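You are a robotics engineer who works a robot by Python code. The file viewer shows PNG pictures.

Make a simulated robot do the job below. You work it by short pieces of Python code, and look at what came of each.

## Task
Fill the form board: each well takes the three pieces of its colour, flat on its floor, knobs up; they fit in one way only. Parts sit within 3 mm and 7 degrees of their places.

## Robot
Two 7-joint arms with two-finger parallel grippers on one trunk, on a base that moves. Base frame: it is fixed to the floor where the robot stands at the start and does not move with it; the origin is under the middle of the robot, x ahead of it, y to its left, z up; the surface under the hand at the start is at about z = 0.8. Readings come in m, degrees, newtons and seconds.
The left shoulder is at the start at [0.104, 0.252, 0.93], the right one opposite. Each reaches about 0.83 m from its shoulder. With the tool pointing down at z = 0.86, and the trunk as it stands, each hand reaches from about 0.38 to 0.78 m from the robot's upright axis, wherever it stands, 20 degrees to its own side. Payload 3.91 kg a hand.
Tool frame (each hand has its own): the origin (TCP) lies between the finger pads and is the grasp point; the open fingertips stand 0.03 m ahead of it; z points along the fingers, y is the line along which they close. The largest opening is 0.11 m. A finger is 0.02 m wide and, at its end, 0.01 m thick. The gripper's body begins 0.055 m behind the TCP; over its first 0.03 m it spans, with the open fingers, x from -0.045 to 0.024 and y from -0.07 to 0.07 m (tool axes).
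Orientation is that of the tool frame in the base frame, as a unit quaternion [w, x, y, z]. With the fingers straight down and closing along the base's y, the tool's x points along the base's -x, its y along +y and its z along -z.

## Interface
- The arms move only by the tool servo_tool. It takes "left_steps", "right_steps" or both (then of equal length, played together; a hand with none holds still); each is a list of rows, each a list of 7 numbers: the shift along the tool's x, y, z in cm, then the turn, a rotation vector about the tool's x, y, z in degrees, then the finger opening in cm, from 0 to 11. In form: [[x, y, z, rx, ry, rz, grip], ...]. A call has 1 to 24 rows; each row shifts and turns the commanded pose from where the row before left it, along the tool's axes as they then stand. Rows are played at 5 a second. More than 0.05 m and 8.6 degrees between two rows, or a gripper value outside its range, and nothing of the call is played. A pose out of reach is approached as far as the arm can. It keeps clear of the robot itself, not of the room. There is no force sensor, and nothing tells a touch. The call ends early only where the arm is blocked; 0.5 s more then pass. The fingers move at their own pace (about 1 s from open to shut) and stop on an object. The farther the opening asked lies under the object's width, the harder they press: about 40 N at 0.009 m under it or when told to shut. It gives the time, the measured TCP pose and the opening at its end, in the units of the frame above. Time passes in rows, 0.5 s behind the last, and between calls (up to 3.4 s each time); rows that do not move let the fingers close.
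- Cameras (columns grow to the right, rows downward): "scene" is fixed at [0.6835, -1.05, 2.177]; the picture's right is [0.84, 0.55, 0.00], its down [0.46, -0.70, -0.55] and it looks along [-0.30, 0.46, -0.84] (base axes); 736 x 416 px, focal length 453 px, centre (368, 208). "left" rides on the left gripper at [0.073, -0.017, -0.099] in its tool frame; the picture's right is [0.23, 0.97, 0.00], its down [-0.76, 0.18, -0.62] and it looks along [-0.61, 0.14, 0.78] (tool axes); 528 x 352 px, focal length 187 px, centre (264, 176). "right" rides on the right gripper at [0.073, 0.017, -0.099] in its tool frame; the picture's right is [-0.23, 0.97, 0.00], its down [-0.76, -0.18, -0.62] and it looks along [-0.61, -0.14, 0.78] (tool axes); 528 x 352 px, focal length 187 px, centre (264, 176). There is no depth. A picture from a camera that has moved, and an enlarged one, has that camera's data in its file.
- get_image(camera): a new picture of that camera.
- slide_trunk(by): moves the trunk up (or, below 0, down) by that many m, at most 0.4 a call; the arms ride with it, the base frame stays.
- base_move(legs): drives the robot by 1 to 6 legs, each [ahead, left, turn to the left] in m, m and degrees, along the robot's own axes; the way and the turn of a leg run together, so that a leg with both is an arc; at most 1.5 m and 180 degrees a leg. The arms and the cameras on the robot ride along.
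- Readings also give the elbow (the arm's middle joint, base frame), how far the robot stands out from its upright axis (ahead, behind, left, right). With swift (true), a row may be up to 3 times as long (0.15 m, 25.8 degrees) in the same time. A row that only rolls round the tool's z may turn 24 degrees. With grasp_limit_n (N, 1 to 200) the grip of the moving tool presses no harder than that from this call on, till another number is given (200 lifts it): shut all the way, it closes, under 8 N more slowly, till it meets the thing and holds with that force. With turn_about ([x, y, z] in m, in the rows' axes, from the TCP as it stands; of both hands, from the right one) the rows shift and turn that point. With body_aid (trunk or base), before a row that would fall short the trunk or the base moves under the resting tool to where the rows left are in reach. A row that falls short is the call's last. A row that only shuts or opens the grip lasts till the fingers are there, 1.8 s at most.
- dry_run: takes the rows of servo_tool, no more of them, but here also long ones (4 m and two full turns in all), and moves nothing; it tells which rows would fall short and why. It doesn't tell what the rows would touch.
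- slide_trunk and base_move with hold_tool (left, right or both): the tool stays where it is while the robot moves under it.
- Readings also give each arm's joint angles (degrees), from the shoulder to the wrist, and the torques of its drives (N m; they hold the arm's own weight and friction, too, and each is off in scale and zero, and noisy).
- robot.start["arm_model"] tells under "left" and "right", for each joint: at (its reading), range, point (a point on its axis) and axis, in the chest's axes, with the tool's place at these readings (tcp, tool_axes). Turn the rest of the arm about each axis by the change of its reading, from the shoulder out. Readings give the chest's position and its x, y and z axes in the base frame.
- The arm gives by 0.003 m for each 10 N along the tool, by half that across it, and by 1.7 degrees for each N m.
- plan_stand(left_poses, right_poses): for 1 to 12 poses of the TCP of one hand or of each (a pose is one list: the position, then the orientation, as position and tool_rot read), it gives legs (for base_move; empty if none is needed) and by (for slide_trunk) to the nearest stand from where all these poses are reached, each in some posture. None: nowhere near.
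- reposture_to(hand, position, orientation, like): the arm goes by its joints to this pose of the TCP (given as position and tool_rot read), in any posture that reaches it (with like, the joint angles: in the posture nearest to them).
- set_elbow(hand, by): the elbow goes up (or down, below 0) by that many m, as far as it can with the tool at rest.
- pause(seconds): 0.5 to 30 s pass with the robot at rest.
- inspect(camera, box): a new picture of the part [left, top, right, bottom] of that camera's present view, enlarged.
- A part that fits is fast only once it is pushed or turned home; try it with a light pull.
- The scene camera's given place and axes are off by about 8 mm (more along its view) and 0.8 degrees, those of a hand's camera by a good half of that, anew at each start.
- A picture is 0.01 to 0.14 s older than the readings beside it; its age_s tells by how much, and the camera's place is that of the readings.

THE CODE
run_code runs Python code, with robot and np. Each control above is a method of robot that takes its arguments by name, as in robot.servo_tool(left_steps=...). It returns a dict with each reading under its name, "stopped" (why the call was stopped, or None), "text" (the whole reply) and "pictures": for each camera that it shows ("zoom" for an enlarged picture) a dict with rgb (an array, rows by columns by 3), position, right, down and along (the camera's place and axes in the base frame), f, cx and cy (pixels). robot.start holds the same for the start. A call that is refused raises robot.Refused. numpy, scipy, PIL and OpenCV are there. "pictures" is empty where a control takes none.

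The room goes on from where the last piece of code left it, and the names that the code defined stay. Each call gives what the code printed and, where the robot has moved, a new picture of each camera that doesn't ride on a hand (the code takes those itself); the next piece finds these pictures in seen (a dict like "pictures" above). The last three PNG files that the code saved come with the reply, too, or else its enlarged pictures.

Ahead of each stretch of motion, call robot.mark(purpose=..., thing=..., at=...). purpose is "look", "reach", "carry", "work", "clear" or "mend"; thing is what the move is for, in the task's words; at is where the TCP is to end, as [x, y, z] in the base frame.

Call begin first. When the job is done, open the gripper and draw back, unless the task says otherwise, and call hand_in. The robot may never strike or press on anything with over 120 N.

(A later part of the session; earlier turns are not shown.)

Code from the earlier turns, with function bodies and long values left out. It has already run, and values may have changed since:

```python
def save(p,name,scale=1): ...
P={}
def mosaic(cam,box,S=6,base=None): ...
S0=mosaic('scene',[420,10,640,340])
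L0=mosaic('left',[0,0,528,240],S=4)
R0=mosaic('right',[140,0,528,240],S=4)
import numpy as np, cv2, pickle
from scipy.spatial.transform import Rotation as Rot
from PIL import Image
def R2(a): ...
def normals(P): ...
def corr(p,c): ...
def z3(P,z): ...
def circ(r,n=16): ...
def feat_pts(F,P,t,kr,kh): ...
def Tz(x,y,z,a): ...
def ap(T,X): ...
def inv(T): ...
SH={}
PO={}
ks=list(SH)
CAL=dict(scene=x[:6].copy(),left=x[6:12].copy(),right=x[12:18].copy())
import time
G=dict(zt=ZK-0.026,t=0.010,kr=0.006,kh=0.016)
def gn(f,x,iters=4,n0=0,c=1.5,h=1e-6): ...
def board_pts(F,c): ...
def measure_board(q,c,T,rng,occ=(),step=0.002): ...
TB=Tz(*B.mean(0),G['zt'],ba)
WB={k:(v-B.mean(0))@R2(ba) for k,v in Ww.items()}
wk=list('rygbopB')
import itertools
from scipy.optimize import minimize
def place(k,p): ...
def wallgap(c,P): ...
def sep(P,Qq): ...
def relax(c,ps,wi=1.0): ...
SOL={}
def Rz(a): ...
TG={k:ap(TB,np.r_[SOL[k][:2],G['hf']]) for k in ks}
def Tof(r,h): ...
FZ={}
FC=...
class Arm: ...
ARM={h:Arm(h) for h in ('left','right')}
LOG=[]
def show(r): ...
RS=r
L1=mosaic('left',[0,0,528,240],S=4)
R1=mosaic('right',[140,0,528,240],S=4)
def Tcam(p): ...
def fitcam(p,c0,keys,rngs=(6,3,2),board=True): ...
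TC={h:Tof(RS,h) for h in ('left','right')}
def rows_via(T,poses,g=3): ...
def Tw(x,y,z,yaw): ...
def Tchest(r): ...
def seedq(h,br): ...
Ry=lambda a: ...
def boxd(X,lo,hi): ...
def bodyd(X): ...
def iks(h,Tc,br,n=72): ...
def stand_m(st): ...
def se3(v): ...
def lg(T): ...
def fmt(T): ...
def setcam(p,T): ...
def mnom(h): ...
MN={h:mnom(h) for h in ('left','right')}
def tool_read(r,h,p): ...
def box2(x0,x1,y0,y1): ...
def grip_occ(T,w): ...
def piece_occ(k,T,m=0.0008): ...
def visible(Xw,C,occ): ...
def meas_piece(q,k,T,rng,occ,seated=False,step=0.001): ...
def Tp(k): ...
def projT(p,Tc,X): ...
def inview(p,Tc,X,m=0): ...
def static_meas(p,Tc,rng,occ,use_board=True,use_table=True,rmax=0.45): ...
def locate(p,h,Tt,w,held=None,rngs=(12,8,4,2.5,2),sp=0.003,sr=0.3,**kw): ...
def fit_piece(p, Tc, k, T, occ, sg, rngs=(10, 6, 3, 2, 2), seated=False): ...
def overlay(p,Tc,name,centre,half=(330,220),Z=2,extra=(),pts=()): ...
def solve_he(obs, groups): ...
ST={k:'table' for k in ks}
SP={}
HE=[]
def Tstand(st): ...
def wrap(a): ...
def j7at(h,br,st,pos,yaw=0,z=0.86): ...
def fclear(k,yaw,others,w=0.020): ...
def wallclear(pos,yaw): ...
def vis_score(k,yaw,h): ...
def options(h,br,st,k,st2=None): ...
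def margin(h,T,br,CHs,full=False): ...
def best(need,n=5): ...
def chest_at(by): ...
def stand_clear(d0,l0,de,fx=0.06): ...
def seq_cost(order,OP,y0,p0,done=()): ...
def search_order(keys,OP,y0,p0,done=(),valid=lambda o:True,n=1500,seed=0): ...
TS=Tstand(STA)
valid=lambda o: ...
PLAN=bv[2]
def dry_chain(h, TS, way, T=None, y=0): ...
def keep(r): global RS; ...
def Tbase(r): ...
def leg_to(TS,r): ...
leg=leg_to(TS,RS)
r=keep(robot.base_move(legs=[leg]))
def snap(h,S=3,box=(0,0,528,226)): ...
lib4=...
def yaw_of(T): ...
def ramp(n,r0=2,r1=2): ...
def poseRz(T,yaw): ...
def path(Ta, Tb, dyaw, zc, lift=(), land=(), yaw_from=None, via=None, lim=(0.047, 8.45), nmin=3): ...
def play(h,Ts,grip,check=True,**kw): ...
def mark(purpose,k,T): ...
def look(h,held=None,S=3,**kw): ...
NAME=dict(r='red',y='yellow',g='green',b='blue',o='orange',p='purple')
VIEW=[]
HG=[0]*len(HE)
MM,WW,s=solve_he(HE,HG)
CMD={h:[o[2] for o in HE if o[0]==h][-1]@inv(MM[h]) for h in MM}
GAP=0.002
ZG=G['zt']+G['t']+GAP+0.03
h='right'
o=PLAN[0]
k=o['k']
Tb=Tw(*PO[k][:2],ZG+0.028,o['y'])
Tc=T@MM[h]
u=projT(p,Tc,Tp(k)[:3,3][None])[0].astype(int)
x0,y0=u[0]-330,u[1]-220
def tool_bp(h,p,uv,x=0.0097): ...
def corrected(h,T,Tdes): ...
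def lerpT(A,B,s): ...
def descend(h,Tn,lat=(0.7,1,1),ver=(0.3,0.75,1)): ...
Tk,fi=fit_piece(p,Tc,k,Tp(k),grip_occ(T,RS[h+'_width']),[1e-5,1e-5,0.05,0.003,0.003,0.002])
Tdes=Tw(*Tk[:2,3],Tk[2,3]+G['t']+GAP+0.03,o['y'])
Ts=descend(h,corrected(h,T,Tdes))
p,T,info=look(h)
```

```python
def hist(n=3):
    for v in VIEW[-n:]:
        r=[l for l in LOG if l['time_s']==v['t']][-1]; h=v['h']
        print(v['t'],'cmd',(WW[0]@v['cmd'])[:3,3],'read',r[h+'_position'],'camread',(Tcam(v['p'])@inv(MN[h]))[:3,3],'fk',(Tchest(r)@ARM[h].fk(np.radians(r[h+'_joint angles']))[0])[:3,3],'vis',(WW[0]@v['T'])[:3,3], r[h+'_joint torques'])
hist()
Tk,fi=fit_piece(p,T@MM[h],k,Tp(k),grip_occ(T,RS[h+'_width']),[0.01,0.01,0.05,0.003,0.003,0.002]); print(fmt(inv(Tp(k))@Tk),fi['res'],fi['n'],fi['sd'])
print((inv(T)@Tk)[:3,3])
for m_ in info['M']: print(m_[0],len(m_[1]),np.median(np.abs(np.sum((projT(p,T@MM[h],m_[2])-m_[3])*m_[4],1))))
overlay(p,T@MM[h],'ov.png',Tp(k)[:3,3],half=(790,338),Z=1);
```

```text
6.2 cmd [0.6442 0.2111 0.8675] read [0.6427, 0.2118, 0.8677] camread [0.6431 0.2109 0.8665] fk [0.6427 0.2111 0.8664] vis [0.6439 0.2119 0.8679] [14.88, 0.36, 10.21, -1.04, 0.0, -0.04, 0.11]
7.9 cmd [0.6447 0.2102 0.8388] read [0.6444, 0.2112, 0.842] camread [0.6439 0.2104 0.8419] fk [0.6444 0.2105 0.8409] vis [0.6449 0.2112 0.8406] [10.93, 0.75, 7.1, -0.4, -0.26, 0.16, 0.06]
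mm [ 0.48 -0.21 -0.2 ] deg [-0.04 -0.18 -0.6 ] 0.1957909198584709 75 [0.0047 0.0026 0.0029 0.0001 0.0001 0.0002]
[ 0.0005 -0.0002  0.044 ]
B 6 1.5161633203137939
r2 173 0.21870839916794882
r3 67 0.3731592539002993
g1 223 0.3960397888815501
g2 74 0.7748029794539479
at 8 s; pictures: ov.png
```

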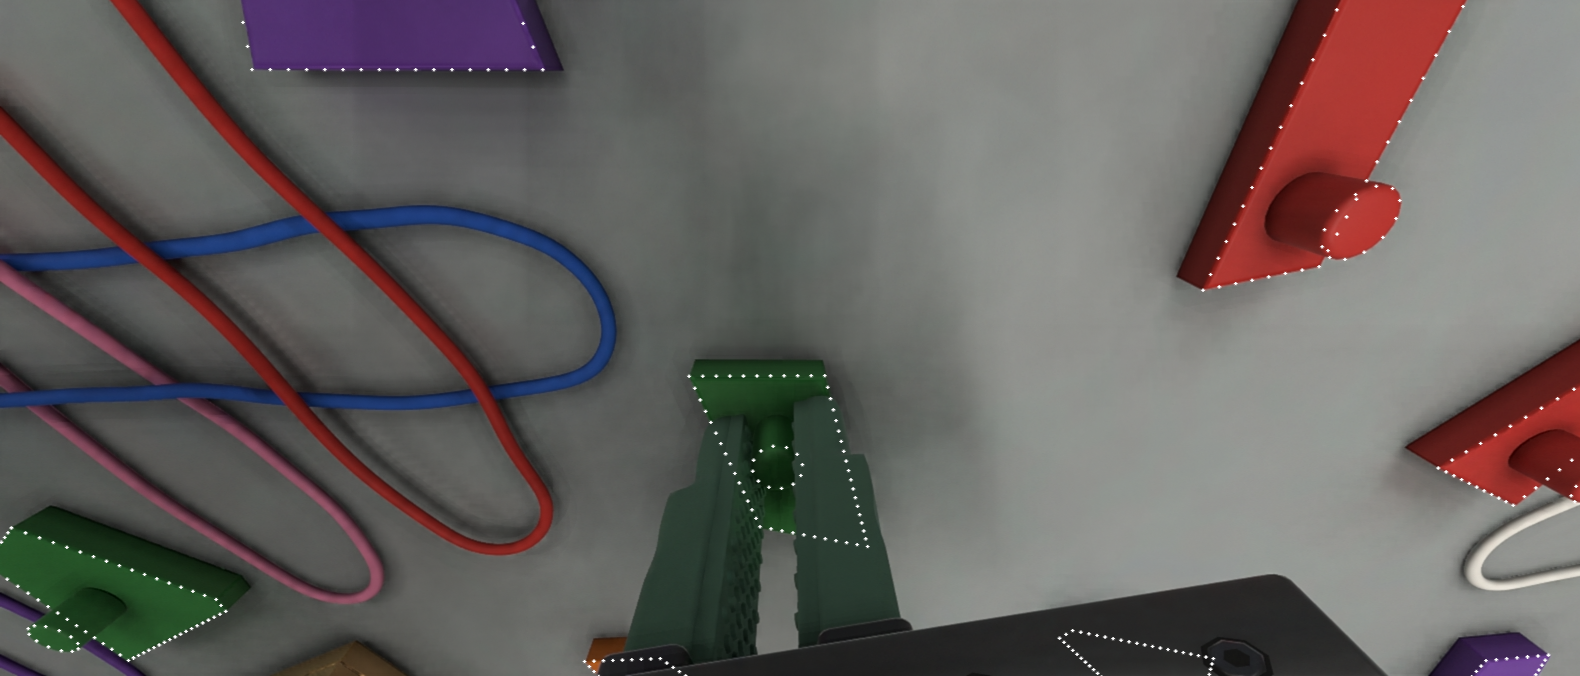

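```python
lib5=r'''
def plan_well(c,bonus=0.3,beta=0.15):
    kk=[c+i for i in '123']; free=[k for k in kk if ST[k]!='seated']; sc_=np.array([1000,1000,30.])
    base={k:(SP[k] if ST[k]=='seated' else SOL[k]) for k in kk}; Ps={k:place(k,SOL[k]) for k in kk}; ax=[]
    for a,b in itertools.combinations(kk,2):
        if a in free or b in free:
            ax.append(max([((Ps[j]@normals(Ps[i]).T-np.sum(normals(Ps[i])*Ps[i],1)).min(0)[e],i,j,e,np.linalg.norm(Ps[i][e]-Ps[i][(e+1)%len(Ps[i])])) for i,j in ((a,b),(b,a)) for e in range(len(Ps[i]))],key=lambda t:t[0]+0.02*t[4])[1:4])
    def gaps(x):
        po=dict(base); po.update({k:base[k]+v/sc_ for k,v in zip(free,x.reshape(-1,3))}); Q_={k:place(k,po[k]) for k in kk}
        return po,[wallgap(c,Q_[k]).ravel()*1000 for k in free],[(Q_[j]-Q_[i][e])@normals(Q_[i])[e]*1000 for i,j,e in ax]
    def f(x):
        _,w,g=gaps(x); v=-np.concatenate([a+bonus for a in w]+g)/beta; m=v.max(); return beta*(m+np.log(np.exp(v-m).sum()))
    x=minimize(f,np.zeros(3*len(free)),method='BFGS').x; po,w,g=gaps(x)
    return po,{k:round(float(a.min()),2) for k,a in zip(free,w)},{i+j:round(float(a.min()),2) for (i,j,e),a in zip(ax,g)}
def Ttarget(k):
    po,w,g=plan_well(k[0]); print('  plan',k,'wall',w,'between',g); return TB@Tz(*po[k][:2],G['hf'],po[k][2])
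def gaps_now(k,Tk):
    B=inv(TB)@Tk; Pb=ap(B,z3(SH[k],0)); c=k[0]
    o={'wall':round(float(wallgap(c,Pb[:,:2]).min()*1000),2)}
    for j in '123':
        if c+j!=k and ST[c+j]=='seated': o[c+j]=round(float(sep(Pb[:,:2],place(c+j,SP[c+j]))*1000),2)
    o['z']=np.round([(Pb[:,2].min()-G['hf'])*1000,(Pb[:,2].max()-G['hf'])*1000],2).tolist(); return o
def up(T,dz): T=T.copy(); T[2,3]+=dz; return T
'''
open('lib5.py','w').write(lib5); exec(lib5)
Tk,fi=fit_piece(p,T@MM[h],k,Tp(k),grip_occ(T,RS[h+'_width']),[0.003,0.003,0.05,0.003,0.003,0.002])
HH={h:inv(T)@Tk}; print(fmt(HH[h])); ST[k]='held'
Tt=Ttarget(k); Tb=up(Tt,0.017)@inv(HH[h]); print(Tb[:3,3],yaw_of(Tb),Tb[:3,2])
Ts=path(CMD[h],Tb,o['rot'],0.897,lift=(0.012,0.032),land=(0.012,))
mark('carry',k,Tt@inv(HH[h])); play(h,Ts,0.6)
def look_held(h,k,S=3,name='ov.png',**kw):
    p,T,info=look(h,held=(k,HH[h]),S=S,**kw)
    Tk,fi=fit_piece(p,T@MM[h],k,T@HH[h],grip_occ(T,RS[h+'_width']),[0.006,0.006,0.03,0.001,0.001,0.0005],rngs=(6,3,2,2))
    print('  in hand change',fmt(inv(HH[h])@inv(T)@Tk),'n',fi['n'],'res %.2f inl %.2f'%(fi['res'],fi['inl']),'gaps',gaps_now(k,Tk))
    HH[h]=inv(T)@Tk; VIEW[-1]['held']=(k,HH[h].copy())
    if name: overlay(p,T@MM[h],name,Tk[:3,3],half=(400,280),Z=1.75,extra=[(k,Tk,(255,0,255))])
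    return p,T,Tk,info
p,T,Tk,info=look_held(h,k); hist(1)
```

```text
mm [ 0.44 -0.22 44.08] deg [   8.29 -179.47    0.09]
  plan g2 wall {'g1': 0.52, 'g2': 0.64, 'g3': 0.51} between {'g1g2': 0.92, 'g3g1': 0.81, 'g3g2': 0.97}
[0.8667 0.0129 0.8697] 0.3275735192323513 [ 0.0058 -0.0012 -1.    ]
  right 12 rows t=10.7 w=0.0107 j=[ 133   45 -101   66  -83   88 -138] el=[0.6182, -0.1703, 1.0683] chest z 1.043
  look n=886 res=0.34 inl=0.79 | vs reading mm [-1.66 -0.73  0.41] deg [-0.04 -0.1   0.05] | vs cmd mm [-0.26 -2.28  0.2 ] deg [-0.08  0.14  0.12]
  in hand change mm [-0.03 -0.09 -0.01] deg [-0.   -0.19 -0.21] n 77 res 0.32 inl 0.86 gaps {'wall': -1.74, 'z': [16.76, 16.84]}
10.7 cmd [0.8647 0.0145 0.8695] read [0.8639, 0.0129, 0.8703] camread [0.8628 0.013  0.8691] fk [0.8633 0.0141 0.8694] vis [0.865  0.0122 0.8693] [15.52, -0.36, 8.37, -0.63, -0.04, -0.08, 0.11]
at 11 s; pictures: scene, ov.png
```

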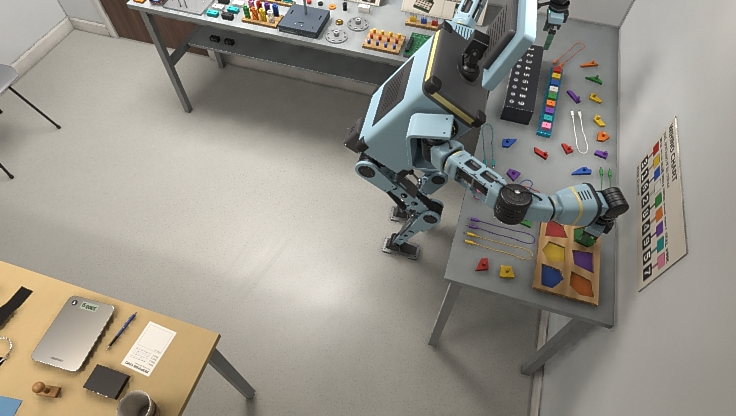

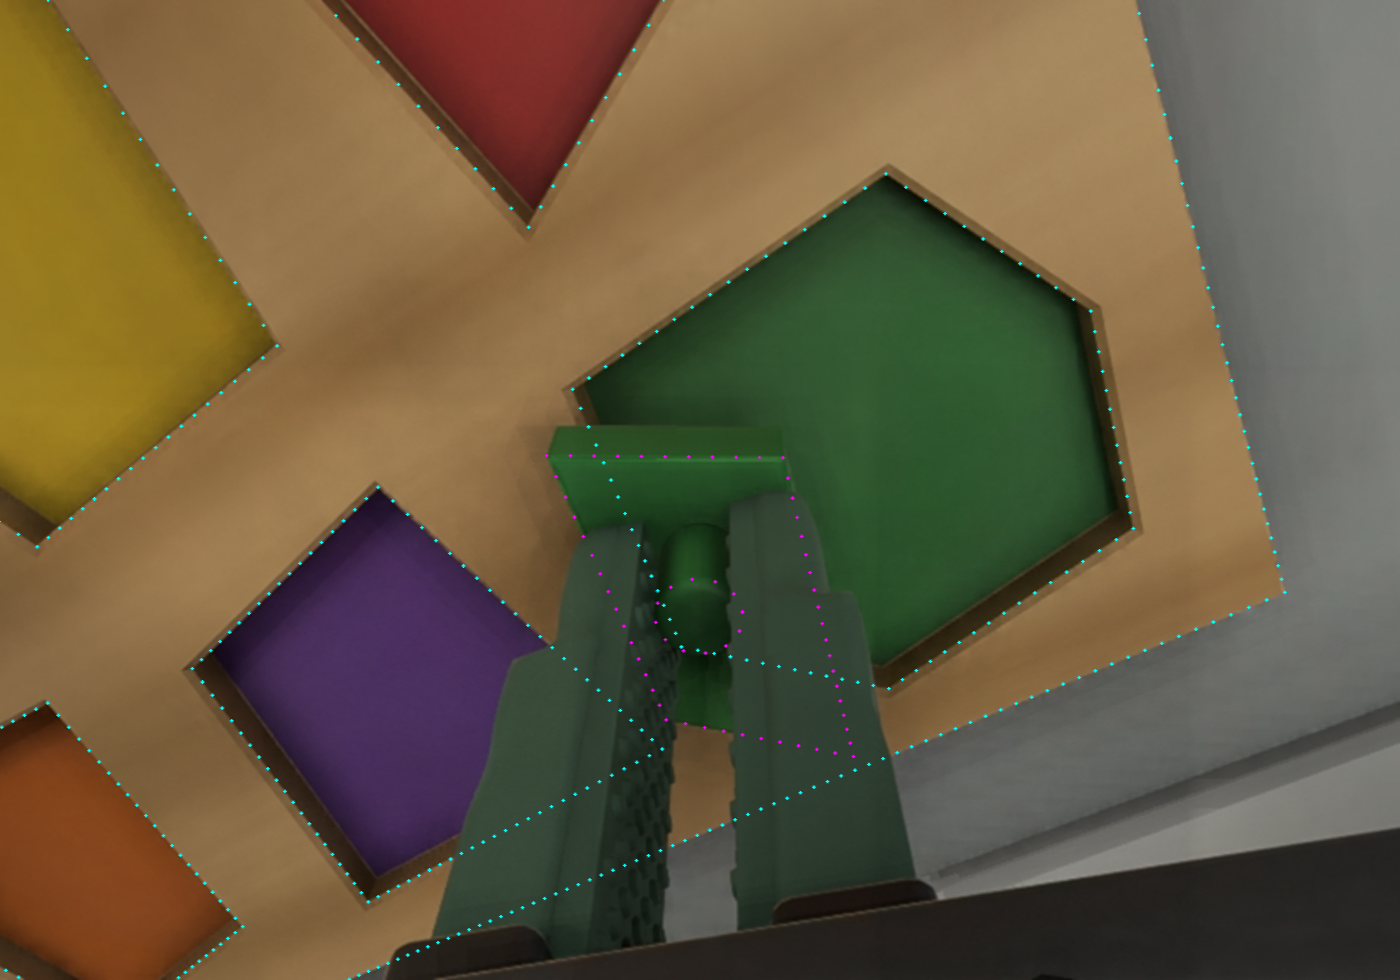

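```python
lib6=r'''
GK=['zt','t','kr','kh','hb','hf','ch','cz']
def bundle(views,iters=2,rng=2.5,verbose=True):
    global TB,MM
    for it in range(iters):
        idx={}; x=[]; pr=[]
        def add(n,v,s):
            v=np.ravel(v); idx[n]=np.arange(len(x),len(x)+len(v)); x.extend(v); pr.extend(np.broadcast_to(s,len(v)))
        add('G',[G[k] for k in GK],[0.01]+[0.001]*7); add('W',np.zeros(6),[1e-2,1e-2,1e-6,1e-6,1e-6,1e-6])
        for h in MM: add('M'+h,lg(inv(MN[h])@MM[h]),1)
        for k in ks: add('S'+k,SH[k],0.001); add('P'+k,PO[k][:2],0.003)
        for c in wk: add('B'+c,WB[c],0.001)
        blocks=[]
        for i,v in enumerate(views):
            add(('C',i),np.zeros(6),0.02); p=v['p']; Tc=v['Cam']; q=setcam(p,Tc); occ=[]; cn=('C',i); hand=v['h']!='scene'
            if hand:
                T=Tc@inv(MM[v['h']]); occ=grip_occ(T,v['w'])
                blocks.append((lambda c,m,w,v=v:lg(inv(v['Tr'])@WW[0]@se3(w)@v['Cam']@se3(c)@inv(MN[v['h']]@se3(m)))/np.r_[[np.radians(0.07)]*3,[0.0005]*3],[cn,'M'+v['h'],'W'],0))
            so=[]
            for k in ks:
                if v['ST'][k]=='seated': so.append((k,TB@Tz(*v['SP'][k][:2],G['hf'],v['SP'][k][2])))
            o2=occ+(piece_occ(v['held'][0],T@v['held'][1],0.0015) if v['held'] else [])
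            def pblock(k,m,pose,names,v=v,p=p,cn=cn):
                F,X,U,N,W=m
                def f(c,g,s,*a): return np.sum((projT(p,v['Cam']@se3(c),ap(pose(c,g,*a),feat_pts(F,s.reshape(-1,2),g[1],g[2],g[3])[0]))-U)*N,1)*W/0.3
                if len(F)>15: blocks.append((f,[cn,'G','S'+k]+names,1,k))
            for k in ks:
                Tk=Tz(*PO[k][:2],G['zt'],0)
                if v['ST'][k]=='table' and k!=v.get('skip') and inview(p,Tc,Tk[:3,3],60)[0] and (not hand or np.linalg.norm(Tk[:3,3]-Tc[:3,3])<0.8):
                    pblock(k,meas_piece(q,k,Tk,rng,o2,step=0.0015),lambda c,g,po:Tz(*po,g[0],0),['P'+k])
            if v['held']:
                k,H_=v['held']; add(('H',i),np.zeros(6),[0.004,0.004,0.02,0.001,0.001,0.001]); Hc=inv(MM[v['h']])@H_
                pblock(k,meas_piece(q,k,Tc@Hc,rng,occ,step=0.0015),lambda c,g,a,v=v,Hc=Hc:v['Cam']@se3(c)@Hc@se3(a),[('H',i)])
            for c in wk:
                if not inview(p,Tc,ap(TB,z3(WB[c],G['hb'])),50).any() and c!='B': continue
                F,U,N,W=measure_board(q,c,TB,rng)
                if len(F)<5: continue
                o=list(o2)
                for k,Tk in so: o+=piece_occ(k,Tk,0.002 if k[0]==c else 0.0008)
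                ok=visible(ap(TB,board_pts(F,c)[0]),Tc[:3,3],o)&(F[:,0]!=4); F,U,N,W=F[ok],U[ok],N[ok],W[ok]
                def f(cc,g,s,F=F,U=U,N=N,W=W,v=v,p=p):
                    P_=s.reshape(-1,2); kk=F[:,0].astype(int); ii=F[:,1].astype(int); d=P_[(ii+1)%len(P_)]-P_[ii]
                    X=np.c_[P_[ii]+d*F[:,2:3]+normals(P_)[ii]*(kk==1)[:,None]*g[6],np.array([g[4]-g[7],g[4],g[5],g[4],0])[kk]+g[0]-G['zt']]
                    return np.sum((projT(p,v['Cam']@se3(cc),ap(TB,X))-U)*N,1)*W/0.3
                if len(F)>5: blocks.append((f,[cn,'G','B'+c],1,c))
        for h in MM:
            blocks.append((lambda m:m/np.r_[[np.radians(0.35)]*3,0.004,0.004,0.007],['M'+h],0))
            for s_ in (-1,1): blocks.append((lambda m,h=h,s_=s_:(projT(FZ[h,s_],MN[h]@se3(m),np.array([[0.00967,s_*0.055,0.03],[-0.00967,s_*0.055,0.03]]))-((np.array(FC[h,s_])+.5)/1.5-.5)).ravel()/0.5,['M'+h],0))
        x=np.array(x); pr=np.array(pr,float); L=[]
        for b in blocks:
            f,names=b[:2]; ii=np.concatenate([idx[n] for n in names]); sp=np.cumsum([len(idx[n]) for n in names])[:-1]; x0=x[ii]; r=f(*np.split(x0,sp))
            L.append((ii,r,np.stack([(f(*np.split(x0+1e-6*e,sp))-r)/1e-6 for e in np.eye(len(ii))],1),b[2]))
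        d=np.zeros(len(x))
        for j in range(6):
            H=np.diag(1/pr**2); g=np.zeros(len(x))
            for ii,r,J,rob in L:
                rr=r+J@d[ii]; w=0.15/(1+(rr/1.5)**2) if rob else 1/(1+(rr/4)**2); H[np.ix_(ii,ii)]+=J.T@(J*w[:,None]); g[ii]+=J.T@(w*r)
            d=-np.linalg.solve(H,g)
        x=x+d; res=np.concatenate([r+J@d[ii] for ii,r,J,rob in L if rob])
        Mold=dict(MM)
        for k,v in zip(GK,x[idx['G']]): G[k]=float(v)
        TB=TB.copy(); TB[2,3]=G['zt']; WW[0]=WW[0]@se3(x[idx['W']]); MM={h:MN[h]@se3(x[idx['M'+h]]) for h in MM}
        for k in ks: SH[k]=x[idx['S'+k]].reshape(-1,2); PO[k]=np.r_[x[idx['P'+k]],0]
        for c in wk: WB[c]=x[idx['B'+c]].reshape(-1,2)
        for i,v in enumerate(views):
            v['Cam']=v['Cam']@se3(x[idx['C',i]])
            if v['h']!='scene': v['T']=v['Cam']@inv(MM[v['h']])
            if v['held']: v['held']=(v['held'][0],MM[v['h']]@inv(Mold[v['h']])@v['held'][1]@se3(x[idx['H',i]]))
        if verbose: print('BA',len(res),'med %.3f'%(np.median(np.abs(res))*.3),{k:round(G[k]*1000,2) for k in GK},'max dS %.2f dB %.2f'%(max(np.abs(d[idx['S'+k]]).max() for k in ks)*1000,max(np.abs(d[idx['B'+c]]).max() for c in wk)*1000))
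    if verbose:
        for h in MM: print(h,MM[h][:3,3],fmt(inv(MN[h])@MM[h]))
        print('W',fmt(WW[0]))
def resolve():
    out={}
    for c in 'rygbop':
        g,ps=relax(c,[SOL[c+i] for i in '123']); out[c]=round(float(g),2)
        for i,p_ in zip('123',ps): SOL[c+i]=p_; TG[c+i]=ap(TB,np.r_[p_[:2],G['hf']])
    print('play',out)
'''
open('lib6.py','w').write(lib6); exec(lib6)
allT={k_:'table' for k_ in ks}
V0=[dict(h='scene',p=S0,Cam=Tcam(corr(S0,CAL['scene'])),ST=allT,SP={},held=None)]
for (h_,Tr,Cv),p_ in zip(HE,(L0,R0,L1,R1,P['left'][0],P['right'][0])): V0.append(dict(h=h_,p=p_,Cam=Cv,Tr=Tr,w=0.11,ST=allT,SP={},held=None))
VIEW[1]['skip']='g2'
t0=time.time(); bundle(V0+VIEW,3); print(time.time()-t0); resolve()
z=robot.inspect(camera='right',box=[210,95,330,175])['pictures']['zoom']; z=dict(z); z['rgb']=(255*(np.asarray(z['rgb'])/255.)**0.6); save(z,'z.png',2.5)
```

```text
BA 16880 med 0.110 {'zt': 797.48, 't': 10.72, 'kr': 5.75, 'kh': 15.58, 'hb': 18.8, 'hf': 11.07, 'ch': 0.85, 'cz': 1.0} max dS 0.57 dB 0.40
BA 16874 med 0.110 {'zt': 797.61, 't': 10.71, 'kr': 5.75, 'kh': 15.57, 'hb': 18.79, 'hf': 11.03, 'ch': 0.79, 'cz': 1.02} max dS 0.12 dB 0.14
BA 16874 med 0.110 {'zt': 797.68, 't': 10.71, 'kr': 5.75, 'kh': 15.56, 'hb': 18.78, 'hf': 11.01, 'ch': 0.71, 'cz': 1.03} max dS 0.05 dB 0.19
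left [ 0.0808 -0.0191 -0.1014] mm [-0.64 -4.54 -6.96] deg [-0.    0.09  0.19]
right [ 0.0674  0.0187 -0.0916] mm [ 3.28 -0.32  8.9 ] deg [0.31 0.12 0.29]
W mm [-1.79 -1.2  -0.27] deg [-0.1  -0.07  0.12]
4.122822999954224
play {'r': 0.88, 'y': 0.68, 'g': 0.67, 'b': 0.68, 'o': 0.63, 'p': 0.76}
at 11 s; pictures: z.png
```

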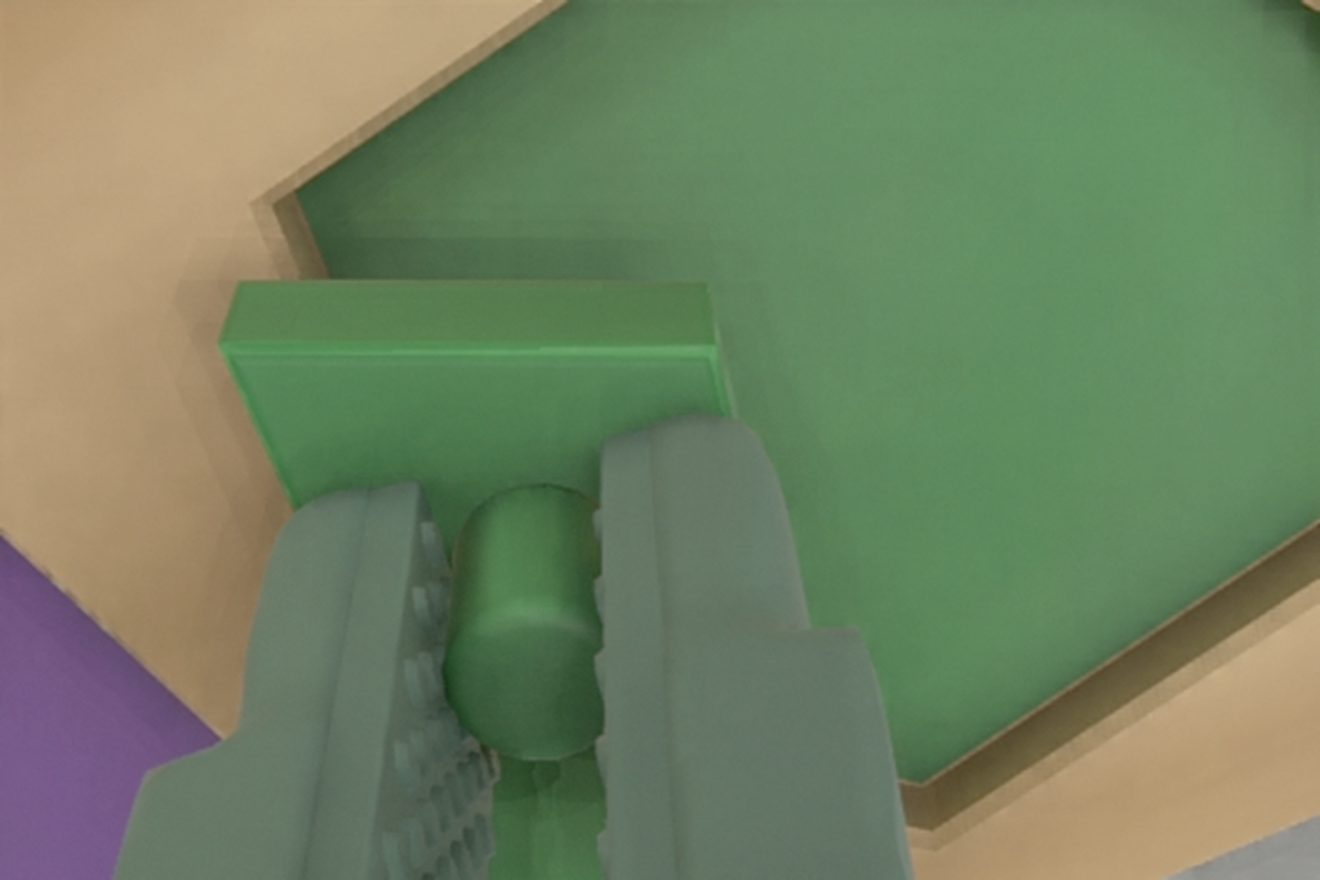

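```python
def fix_to(h,k,T,Tt,dz,Hk=None):
    Hk=HH[h] if Hk is None else Hk
    Tk=T@Hk; D=inv(Tt)@Tk; a=np.arctan2(D[1,0],D[0,0]); tilt=Rot.from_matrix(D[:3,:3]@Rz(-np.degrees(a))).as_rotvec()
    print('  off target mm',np.round(Tt[:3,:3]@D[:3,3]*1000,2),'yaw %.2f tilt'%np.degrees(a),np.degrees(tilt[:2]).round(2))
    # keep the present tilt if small: only shift and turn
    Tg=up(Tt,dz)
    if np.linalg.norm(tilt)<np.radians(0.6): Tg=Tg@se3(np.r_[tilt,0,0,0])
    return corrected(h,T,Tg@inv(Hk))
T=VIEW[-1]['T']; HH[h]=VIEW[-1]['held'][1]; Tt=Ttarget(k)
Ts=descend(h,fix_to(h,k,T,Tt,0.0100),lat=(0.7,1),ver=(0.5,1)); play(h,Ts,0.6)
p,T,Tk,info=look_held(h,k); fix_to(h,k,T,Tt,0); hist(1)
```

```text
plan g2 wall {'g1': 0.59, 'g2': 0.62, 'g3': 0.52} between {'g1g2': 0.91, 'g3g1': 0.86, 'g3g2': 0.98}
  off target mm [ 0.04 -2.4  17.23] yaw -0.57 tilt [ 0.05 -0.11]
  right 2 rows t=11.5 w=0.0107 j=[ 132   45 -101   66  -83   88 -138] el=[0.618, -0.1687, 1.0636] chest z 1.043
  look n=807 res=0.13 inl=0.89 | vs reading mm [-0.19  0.12 -0.41] deg [ 0.04  0.03 -0.04] | vs cmd mm [-0.18 -1.95 -0.26] deg [-0.05  0.24  0.2 ]
  in hand change mm [-0.02 -0.01  0.04] deg [-0.   -0.02 -0.06] n 78 res 0.26 inl 0.91 gaps {'wall': 0.83, 'z': [10.45, 10.62]}
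  off target mm [-0.07  0.49 10.5 ] yaw -0.13 tilt [ 0.   -0.17]
11.5 cmd [0.8638 0.0174 0.8631] read [0.8634, 0.0152, 0.864] camread [0.8642 0.0155 0.862 ] fk [0.8634 0.0161 0.8627] vis [0.864  0.0155 0.8634] [14.59, -0.2, 8.83, -0.49, 0.03, -0.02, 0.07]
at 12 s; pictures: scene, ov.png
```

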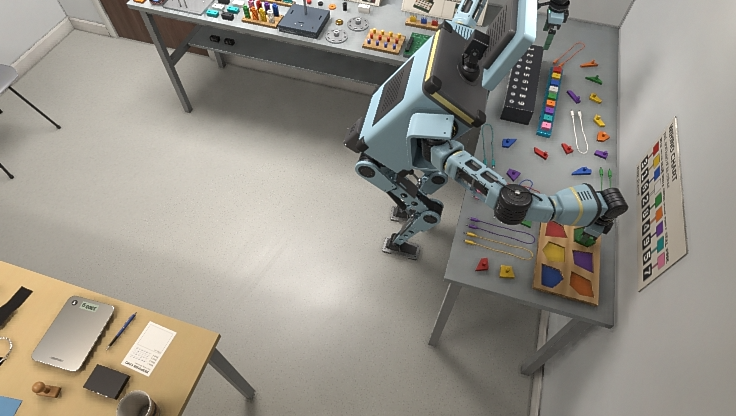

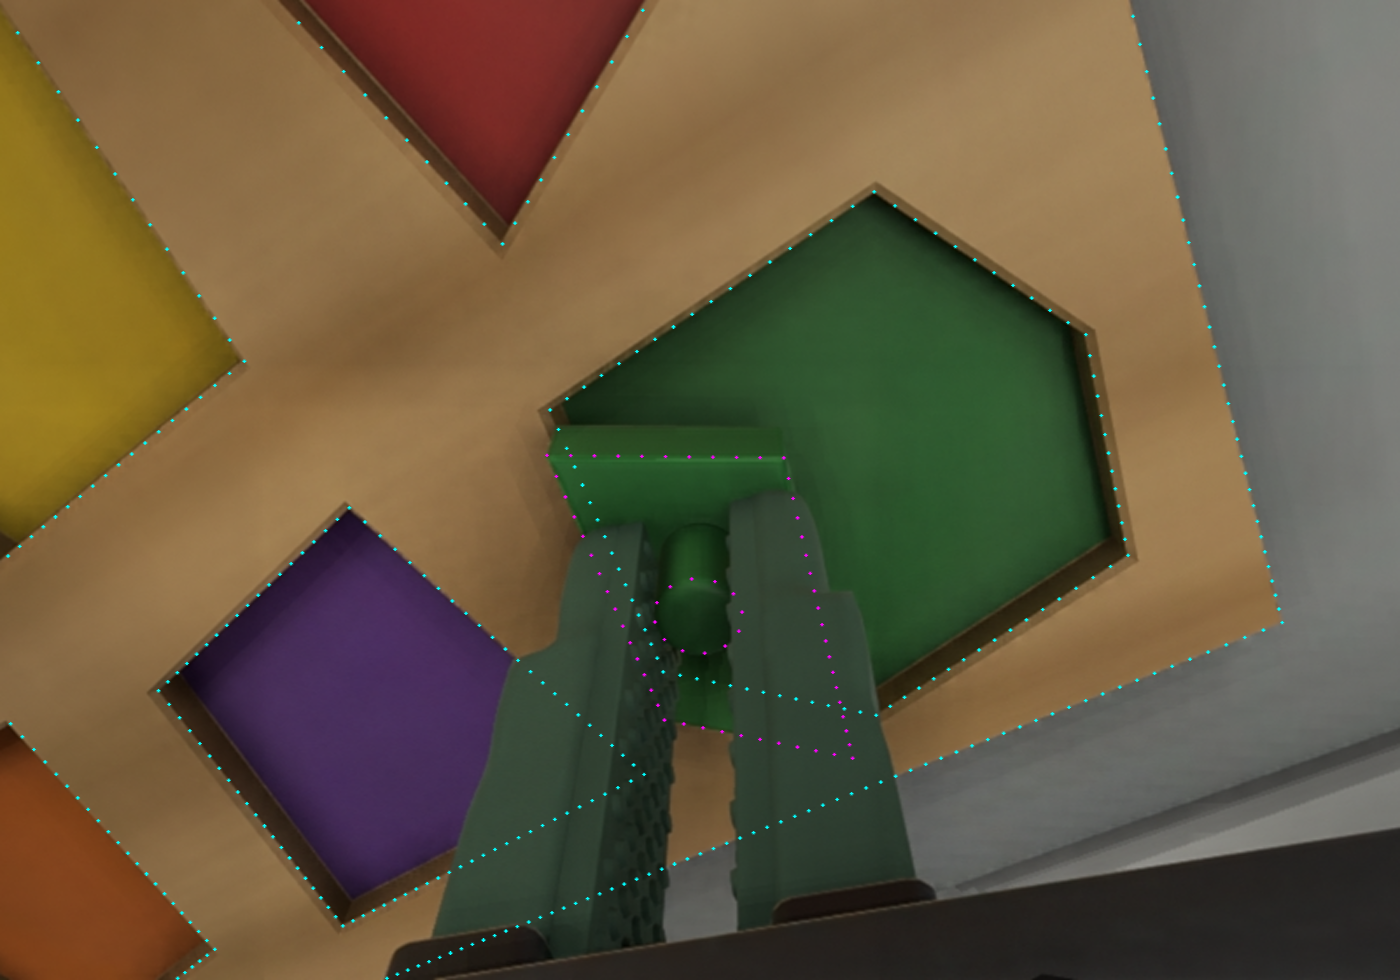

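```python
Ts=descend(h,fix_to(h,k,T,Tt,0.0),lat=(0.8,1,1),ver=(0.25,0.7,1)); play(h,Ts,0.6)
p,T,Tk,info=look_held(h,k); fix_to(h,k,T,Tt,0); hist(1)
```

```text
off target mm [-0.07  0.49 10.5 ] yaw -0.13 tilt [ 0.   -0.17]
  right 3 rows t=12.4 w=0.0107 j=[ 131   45 -101   66  -83   86 -139] el=[0.6159, -0.1693, 1.0605] chest z 1.044
  look n=744 res=0.14 inl=0.88 | vs reading mm [ 0.62 -0.97 -0.43] deg [-0.06 -0.01 -0.01] | vs cmd mm [-1.09 -1.37 -1.15] deg [-0.13  0.19 -0.2 ]
  in hand change mm [-0.05 -0.01  0.13] deg [-0.03  0.02  0.21] n 78 res 0.20 inl 0.88 gaps {'wall': 0.33, 'z': [0.94, 1.18]}
  off target mm [0.88 0.65 1.02] yaw 0.60 tilt [ 0.07 -0.19]
12.4 cmd [0.8638 0.0169 0.8526] read [0.8653, 0.0175, 0.8543] camread [0.8658 0.0156 0.8525] fk [0.8647 0.0166 0.8537] vis [0.865  0.0156 0.8538] [13.92, -1.31, 7.48, -0.8, 0.02, -0.07, 0.07]
at 12 s; pictures: scene, ov.png
```

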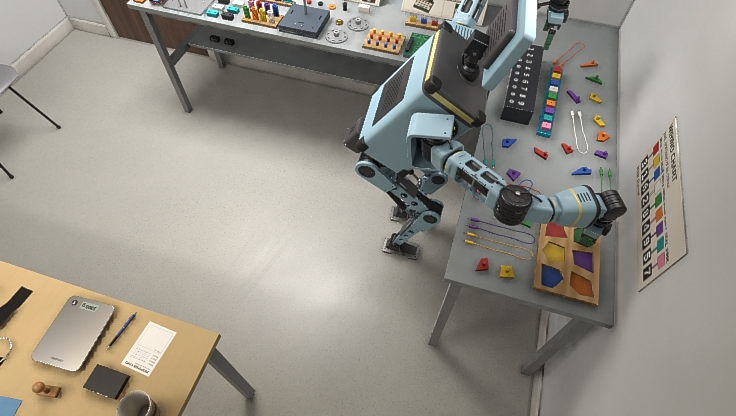

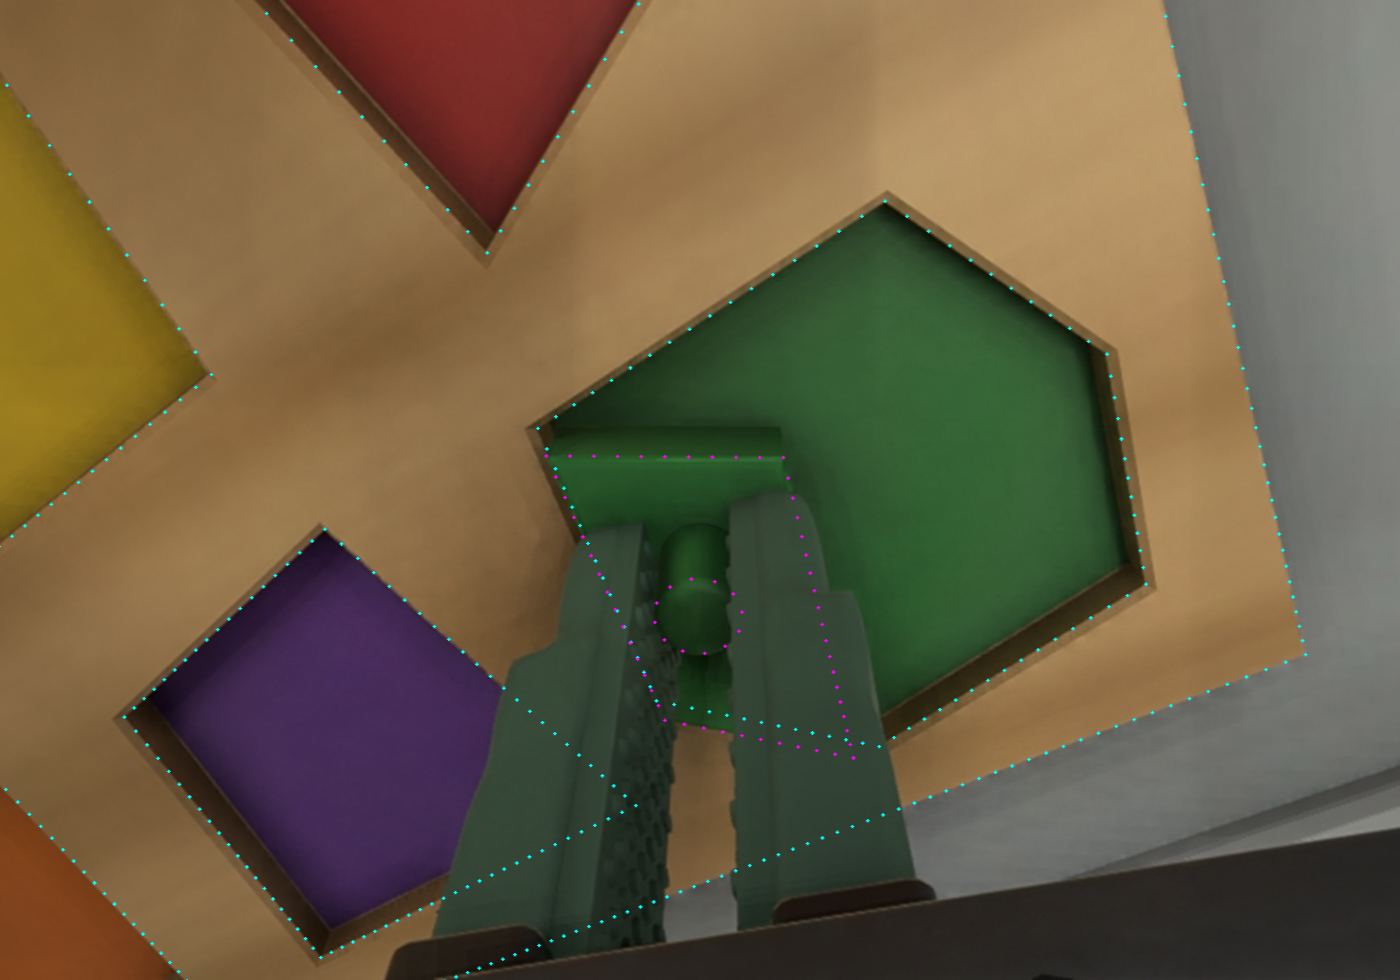

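```python
Ts=[fix_to(h,k,T,Tt,0.0002)]; play(h,Ts,0.6)
p,T,Tk,info=look_held(h,k,name=None); fix_to(h,k,T,Tt,0); hist(1)
for l in LOG[-4:]: print(l['time_s'],l['right_joint angles'],l['chest position'])
```

```text
off target mm [0.88 0.65 1.02] yaw 0.60 tilt [ 0.07 -0.19]
  right 1 rows t=12.9 w=0.0107 j=[ 131   45 -101   66  -83   86 -138] el=[0.6169, -0.1709, 1.057] chest z 1.043
  look n=735 res=0.14 inl=0.90 | vs reading mm [ 0.39 -1.22 -0.14] deg [-0.05 -0.02  0.  ] | vs cmd mm [-1.64 -0.95 -1.95] deg [-0.22  0.06 -0.08]
  in hand change mm [0.05 0.2  0.06] deg [-0.02  0.1   0.76] n 78 res 0.23 inl 0.88 gaps {'wall': 0.49, 'z': [0.95, 1.26]}
  off target mm [0.71 0.69 1.06] yaw 0.64 tilt [ 0.14 -0.22]
12.9 cmd [0.863  0.0163 0.8518] read [0.865, 0.0172, 0.8543] camread [0.865 0.016 0.853] fk [0.8641 0.0162 0.8533] vis [0.8646 0.0154 0.8538] [12.31, -0.77, 6.6, 0.0, 0.15, 0.06, 0.15]
10.7 [132.7, 44.9, -101.0, 66.3, -82.6, 88.2, -138.1] [0.1922, 0.1631, 1.0434]
11.5 [132.0, 44.7, -101.0, 66.3, -82.9, 87.5, -138.3] [0.1921, 0.1632, 1.0434]
12.4 [131.0, 44.6, -101.0, 66.0, -83.2, 86.4, -139.0] [0.1918, 0.1633, 1.0435]
12.9 [131.0, 44.8, -101.0, 66.3, -83.2, 86.3, -138.1] [0.1918, 0.1633, 1.0434]
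at 13 s; pictures: scene, 242_zoom.png, 243_zoom.png, 244_zoom.png
```

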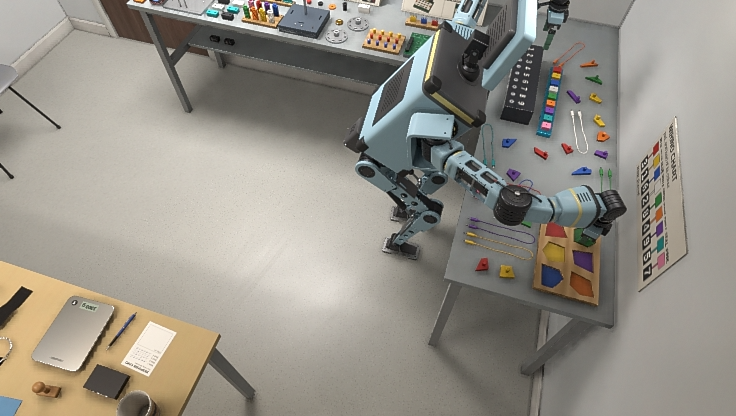

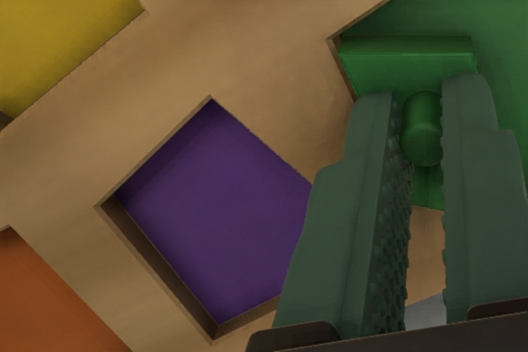

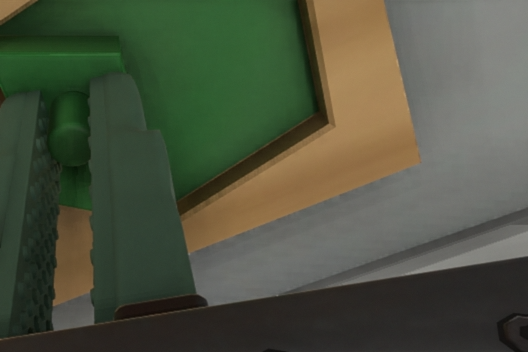

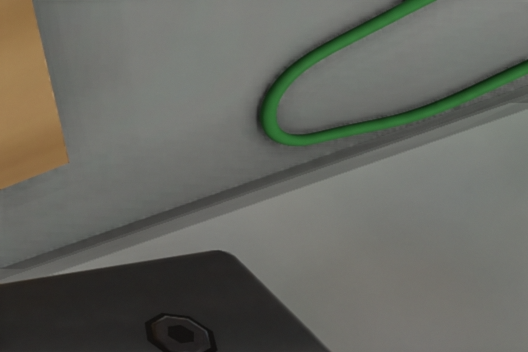

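```python
def scene_board():
    p=mosaic('scene',[520,200,615,312],S=6); return p
ps_=scene_board(); CS=V0[0]['Cam']
im=overlay(ps_,CS,None,Tk[:3,3],half=(110,110),Z=4,extra=[(k,Tk,(255,0,255))])
Image.fromarray(im).save('s.png')
```

```text
at 13 s; pictures: s.png
```

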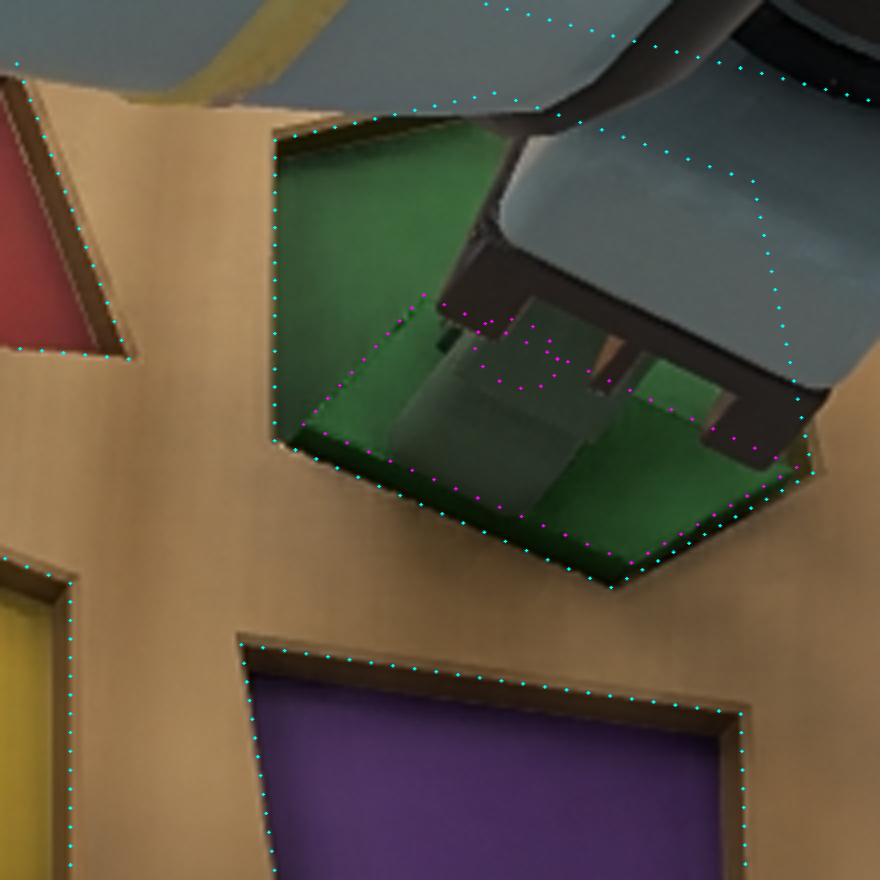

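```python
lib7=r'''
def hsvof(c): return cv2.cvtColor((c/255).astype(np.float32).reshape(-1,1,3),cv2.COLOR_RGB2HSV).reshape(c.shape)
def arm_occ(T,w,el):
    o=grip_occ(T,w)[:4]
    o.append((box2(-0.03,0.03,-0.062,0.062),T,-0.115,-0.036)); o.append((box2(-0.05,0,-0.03,0.03),T,-0.12,-0.05)); o.append((circ(0.058,10),T,-0.235,-0.11)); o.append((box2(0.02,0.105,-0.045,0.045),T,-0.135,-0.075))
    W=ap(T,np.array([0,0,-0.19])); d=np.array(el)-W; L=np.linalg.norm(d); d/=L; a=np.cross(d,[0,0,1]); a/=np.linalg.norm(a)
    A=np.eye(4); A[:3,:3]=np.c_[a,np.cross(d,a),d]; A[:3,3]=W; o.append((circ(0.085,10),A,0.03,L+0.08)); return o
def fit_multi(views,k,T,sg,rngs=(6,3,2,2),seated=False,prior=None):
    # views: (picture, camera pose, occluders, search scale, weight)
    x=np.zeros(6); sg=np.array(sg); P0=T if prior is None else prior
    for rng in rngs:
        M=[(p,Tc,wt,max(0.3,rng*rs/5))+meas_piece(setcam(p,Tc),k,T@se3(x),max(1.5,rng*rs),occ,seated) for p,Tc,occ,rs,wt in views]
        M=[m for m in M if len(m[4])>=6]
        if not M: return T,dict(n=[0],res=[9],sd=sg)
        def f(x):
            Tk=T@se3(x); return np.concatenate([lg(inv(P0)@Tk)/sg*2.5]+[np.sum((projT(p,Tc,ap(Tk,X))-U)*N,1)*W*wt/s for p,Tc,wt,s,F,X,U,N,W in M])
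        x,r,H=gn(f,x,2,6)
    Tk=T@se3(x)
    return Tk,dict(n=[len(m[4]) for m in M],res=[round(float(np.median(np.abs(np.sum((projT(m[0],m[1],ap(Tk,m[5]))-m[6])*m[7],1)))),2) for m in M],sd=np.sqrt(np.diag(np.linalg.inv(H)))*2.5)
def both_arms_occ():
    o=[]
    for h_ in MM: o+=arm_occ(inv(WW[0])@Tof(RS,h_),RS[h_+'_width'],RS[h_+'_elbow'])
    return o
def check_board(ps_,occ):
    # shift of the board in the scene picture
    q=setcam(ps_,CS); X=[];U=[];N=[]; x=np.zeros(3)
    for rng in (4,2):
        Tb_=TB@Tz(x[0],x[1],0,x[2]); X=[];U=[];N=[]
        for c in wk:
            F,uv,n,w=measure_board(q,c,Tb_,rng); Xb=board_pts(F,c)[0]; o=list(occ)
            for k in ks:
                if ST[k]=='seated' and k[0]==c: o+=piece_occ(k,Tp(k),0.002)
            ok=visible(ap(Tb_,Xb),CS[:3,3],o)&(F[:,0]!=4)&(F[:,0]!=2); X.append(Xb[ok]);U.append(uv[ok]);N.append(n[ok])
        X,U,N=map(np.concatenate,(X,U,N))
        x,r,H=gn(lambda x:np.r_[x/0.01,np.sum((projT(ps_,CS,ap(TB@Tz(x[0],x[1],0,x[2]),X))-U)*N,1)/0.3],x,2,3)
    return x,len(X)
def measure_seated(keys=None,name='s.png',hv=()):
    global TB
    ps_=scene_board(); occ=both_arms_occ(); x,n=check_board(ps_,occ); print('  board shift mm %.2f %.2f deg %.3f n=%d'%(x[0]*1000,x[1]*1000,np.degrees(x[2]),n))
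    if n>150 and (np.hypot(x[0],x[1])>0.00025 or abs(x[2])>0.002): TB=TB@Tz(x[0],x[1],0,x[2]); print('  board pose updated')
    for k in keys or [k for k in ks if ST[k]=='seated']:
        o=list(occ)
        for j in ks:
            if j!=k and ST[j]=='seated': o+=piece_occ(j,Tp(j),0.0003)[1:]
        vs=[(ps_,CS,o,0.6,1)]+list(hv); sib=[j for j in ks if j!=k and j[0]==k[0] and ST[j]=='seated']
        Tf,ff=fit_multi(vs,k,Tp(k),[0.02,0.02,0.03,0.002,0.002,0.002],seated=True)
        Tk,fi=fit_multi(vs,k,Tp(k),[1e-5,1e-5,0.03,0.002,0.002,1e-6],seated=True)
        B=inv(TB)@Tk; new=np.r_[B[:2,3],np.arctan2(B[1,0],B[0,0])]; d=new-SP[k]
        if fi['n'][0]>40: SP[k]=new
        print('  %s n=%s res=%s moved %.2f %.2f mm %.2f deg | from nominal %.2f %.2f mm %.2f deg | free fit z %s |'%(k,fi['n'],fi['res'],d[0]*1000,d[1]*1000,wrap(np.degrees(d[2])),*((new-SOL[k])[:2]*1000),wrap(np.degrees(new[2]-SOL[k][2])),gaps_now(k,Tf)['z']),{a:b for a,b in gaps_now(k,Tk).items() if a!='z'})
    if name:
        ctr=TB[:3,3] if not keys else ap(TB,np.r_[WB[keys[0][0]].mean(0),0.02])
        im=overlay(ps_,CS,None,ctr,half=(270,320) if not keys else (100,90),Z=2 if not keys else 4); Image.fromarray(im).save(name)
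    return ps_
def seat(h,k,Tk):
    B=inv(TB)@Tk; SP[k]=np.r_[B[:2,3],np.arctan2(B[1,0],B[0,0])]; ST[k]='seated'
OPEN=2.0; SHUT=0.6; ZIN=0.0462
def release_and_reach(h,k,o,Tpick=None,zc=0.897,**kw):
    k2=o['k']; Tp_=Tw(*PO[k2][:2],G['zt']+ZIN,o['y']) if Tpick is None else Tpick
    mark('clear',k,up(CMD[h],0.03)); play(h,[CMD[h].copy()],OPEN,check=False)
    Ts=path(CMD[h],up(Tp_,0.026),o['y']-YAW[h],zc,lift=(0.012,0.03),**kw); YAW[h]=o['y']
    mark('reach',k2,Tp_); play(h,Ts,OPEN)
'''
open('lib7.py','w').write(lib7); exec(lib7)
Tk2,fi=fit_multi([(p,T@MM[h],grip_occ(T,RS[h+'_width']),1,1),(ps_,CS,both_arms_occ(),0.6,1.5)],k,Tk,[0.006,0.006,0.03,0.002,0.002,0.002]); print(fi,fmt(inv(Tk)@Tk2),gaps_now(k,Tk2),(inv(T)@Tk2)[:3,3])
seat(h,k,Tk2); YAW={h:PLAN[0]['y']+PLAN[0]['rot']}
o=PLAN[1]; release_and_reach(h,k,o)
measure_seated([k])
k=o['k']; p,T,info=look(h); overlay(p,T@MM[h],'ov.png',Tp(k)[:3,3],Z=1.5); hist(1)
```

```text
{'n': [79, 65], 'res': [0.25, 0.32], 'sd': array([0.0051, 0.0041, 0.0041, 0.0001, 0.0001, 0.0001])} mm [ 0.07 -0.12 -0.19] deg [-0.08  0.13 -0.28] {'wall': 0.37, 'z': [0.82, 0.95]} [ 0.0007 -0.0002  0.0435]
  right 1 rows t=13.9 w=0.0195 j=[ 131   45 -101   67  -83   86 -138] el=[0.6168, -0.1674, 1.0556] chest z 1.043
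  right 12 rows t=16.9 w=0.0197 j=[ 130    3  -98   46  -81   89 -116] el=[0.6026, 0.0671, 1.0621] chest z 1.046
  board shift mm -0.07 -0.02 deg -0.008 n=885
  g2 n=[192] res=[0.3] moved -0.30 -0.31 mm 0.36 deg | from nominal 0.55 -0.09 mm 0.69 deg | free fit z [-1.38, -0.35] | {'wall': 0.39}
  look n=999 res=0.24 inl=0.85 | vs reading mm [-0.74  0.34  0.32] deg [ 0.   -0.03  0.03] | vs cmd mm [-0.69 -1.8  -0.35] deg [ 0.21 -0.02  0.16]
16.9 cmd [0.7648 0.333  0.8699] read [0.7641, 0.331, 0.8709] camread [0.7654 0.3308 0.8703] fk [0.7647 0.332  0.872 ] vis [0.7655 0.3312 0.8703] [17.78, 0.92, 6.65, -0.52, 0.01, -0.09, 0.2]
at 17 s; pictures: scene, s.png, ov.png
```

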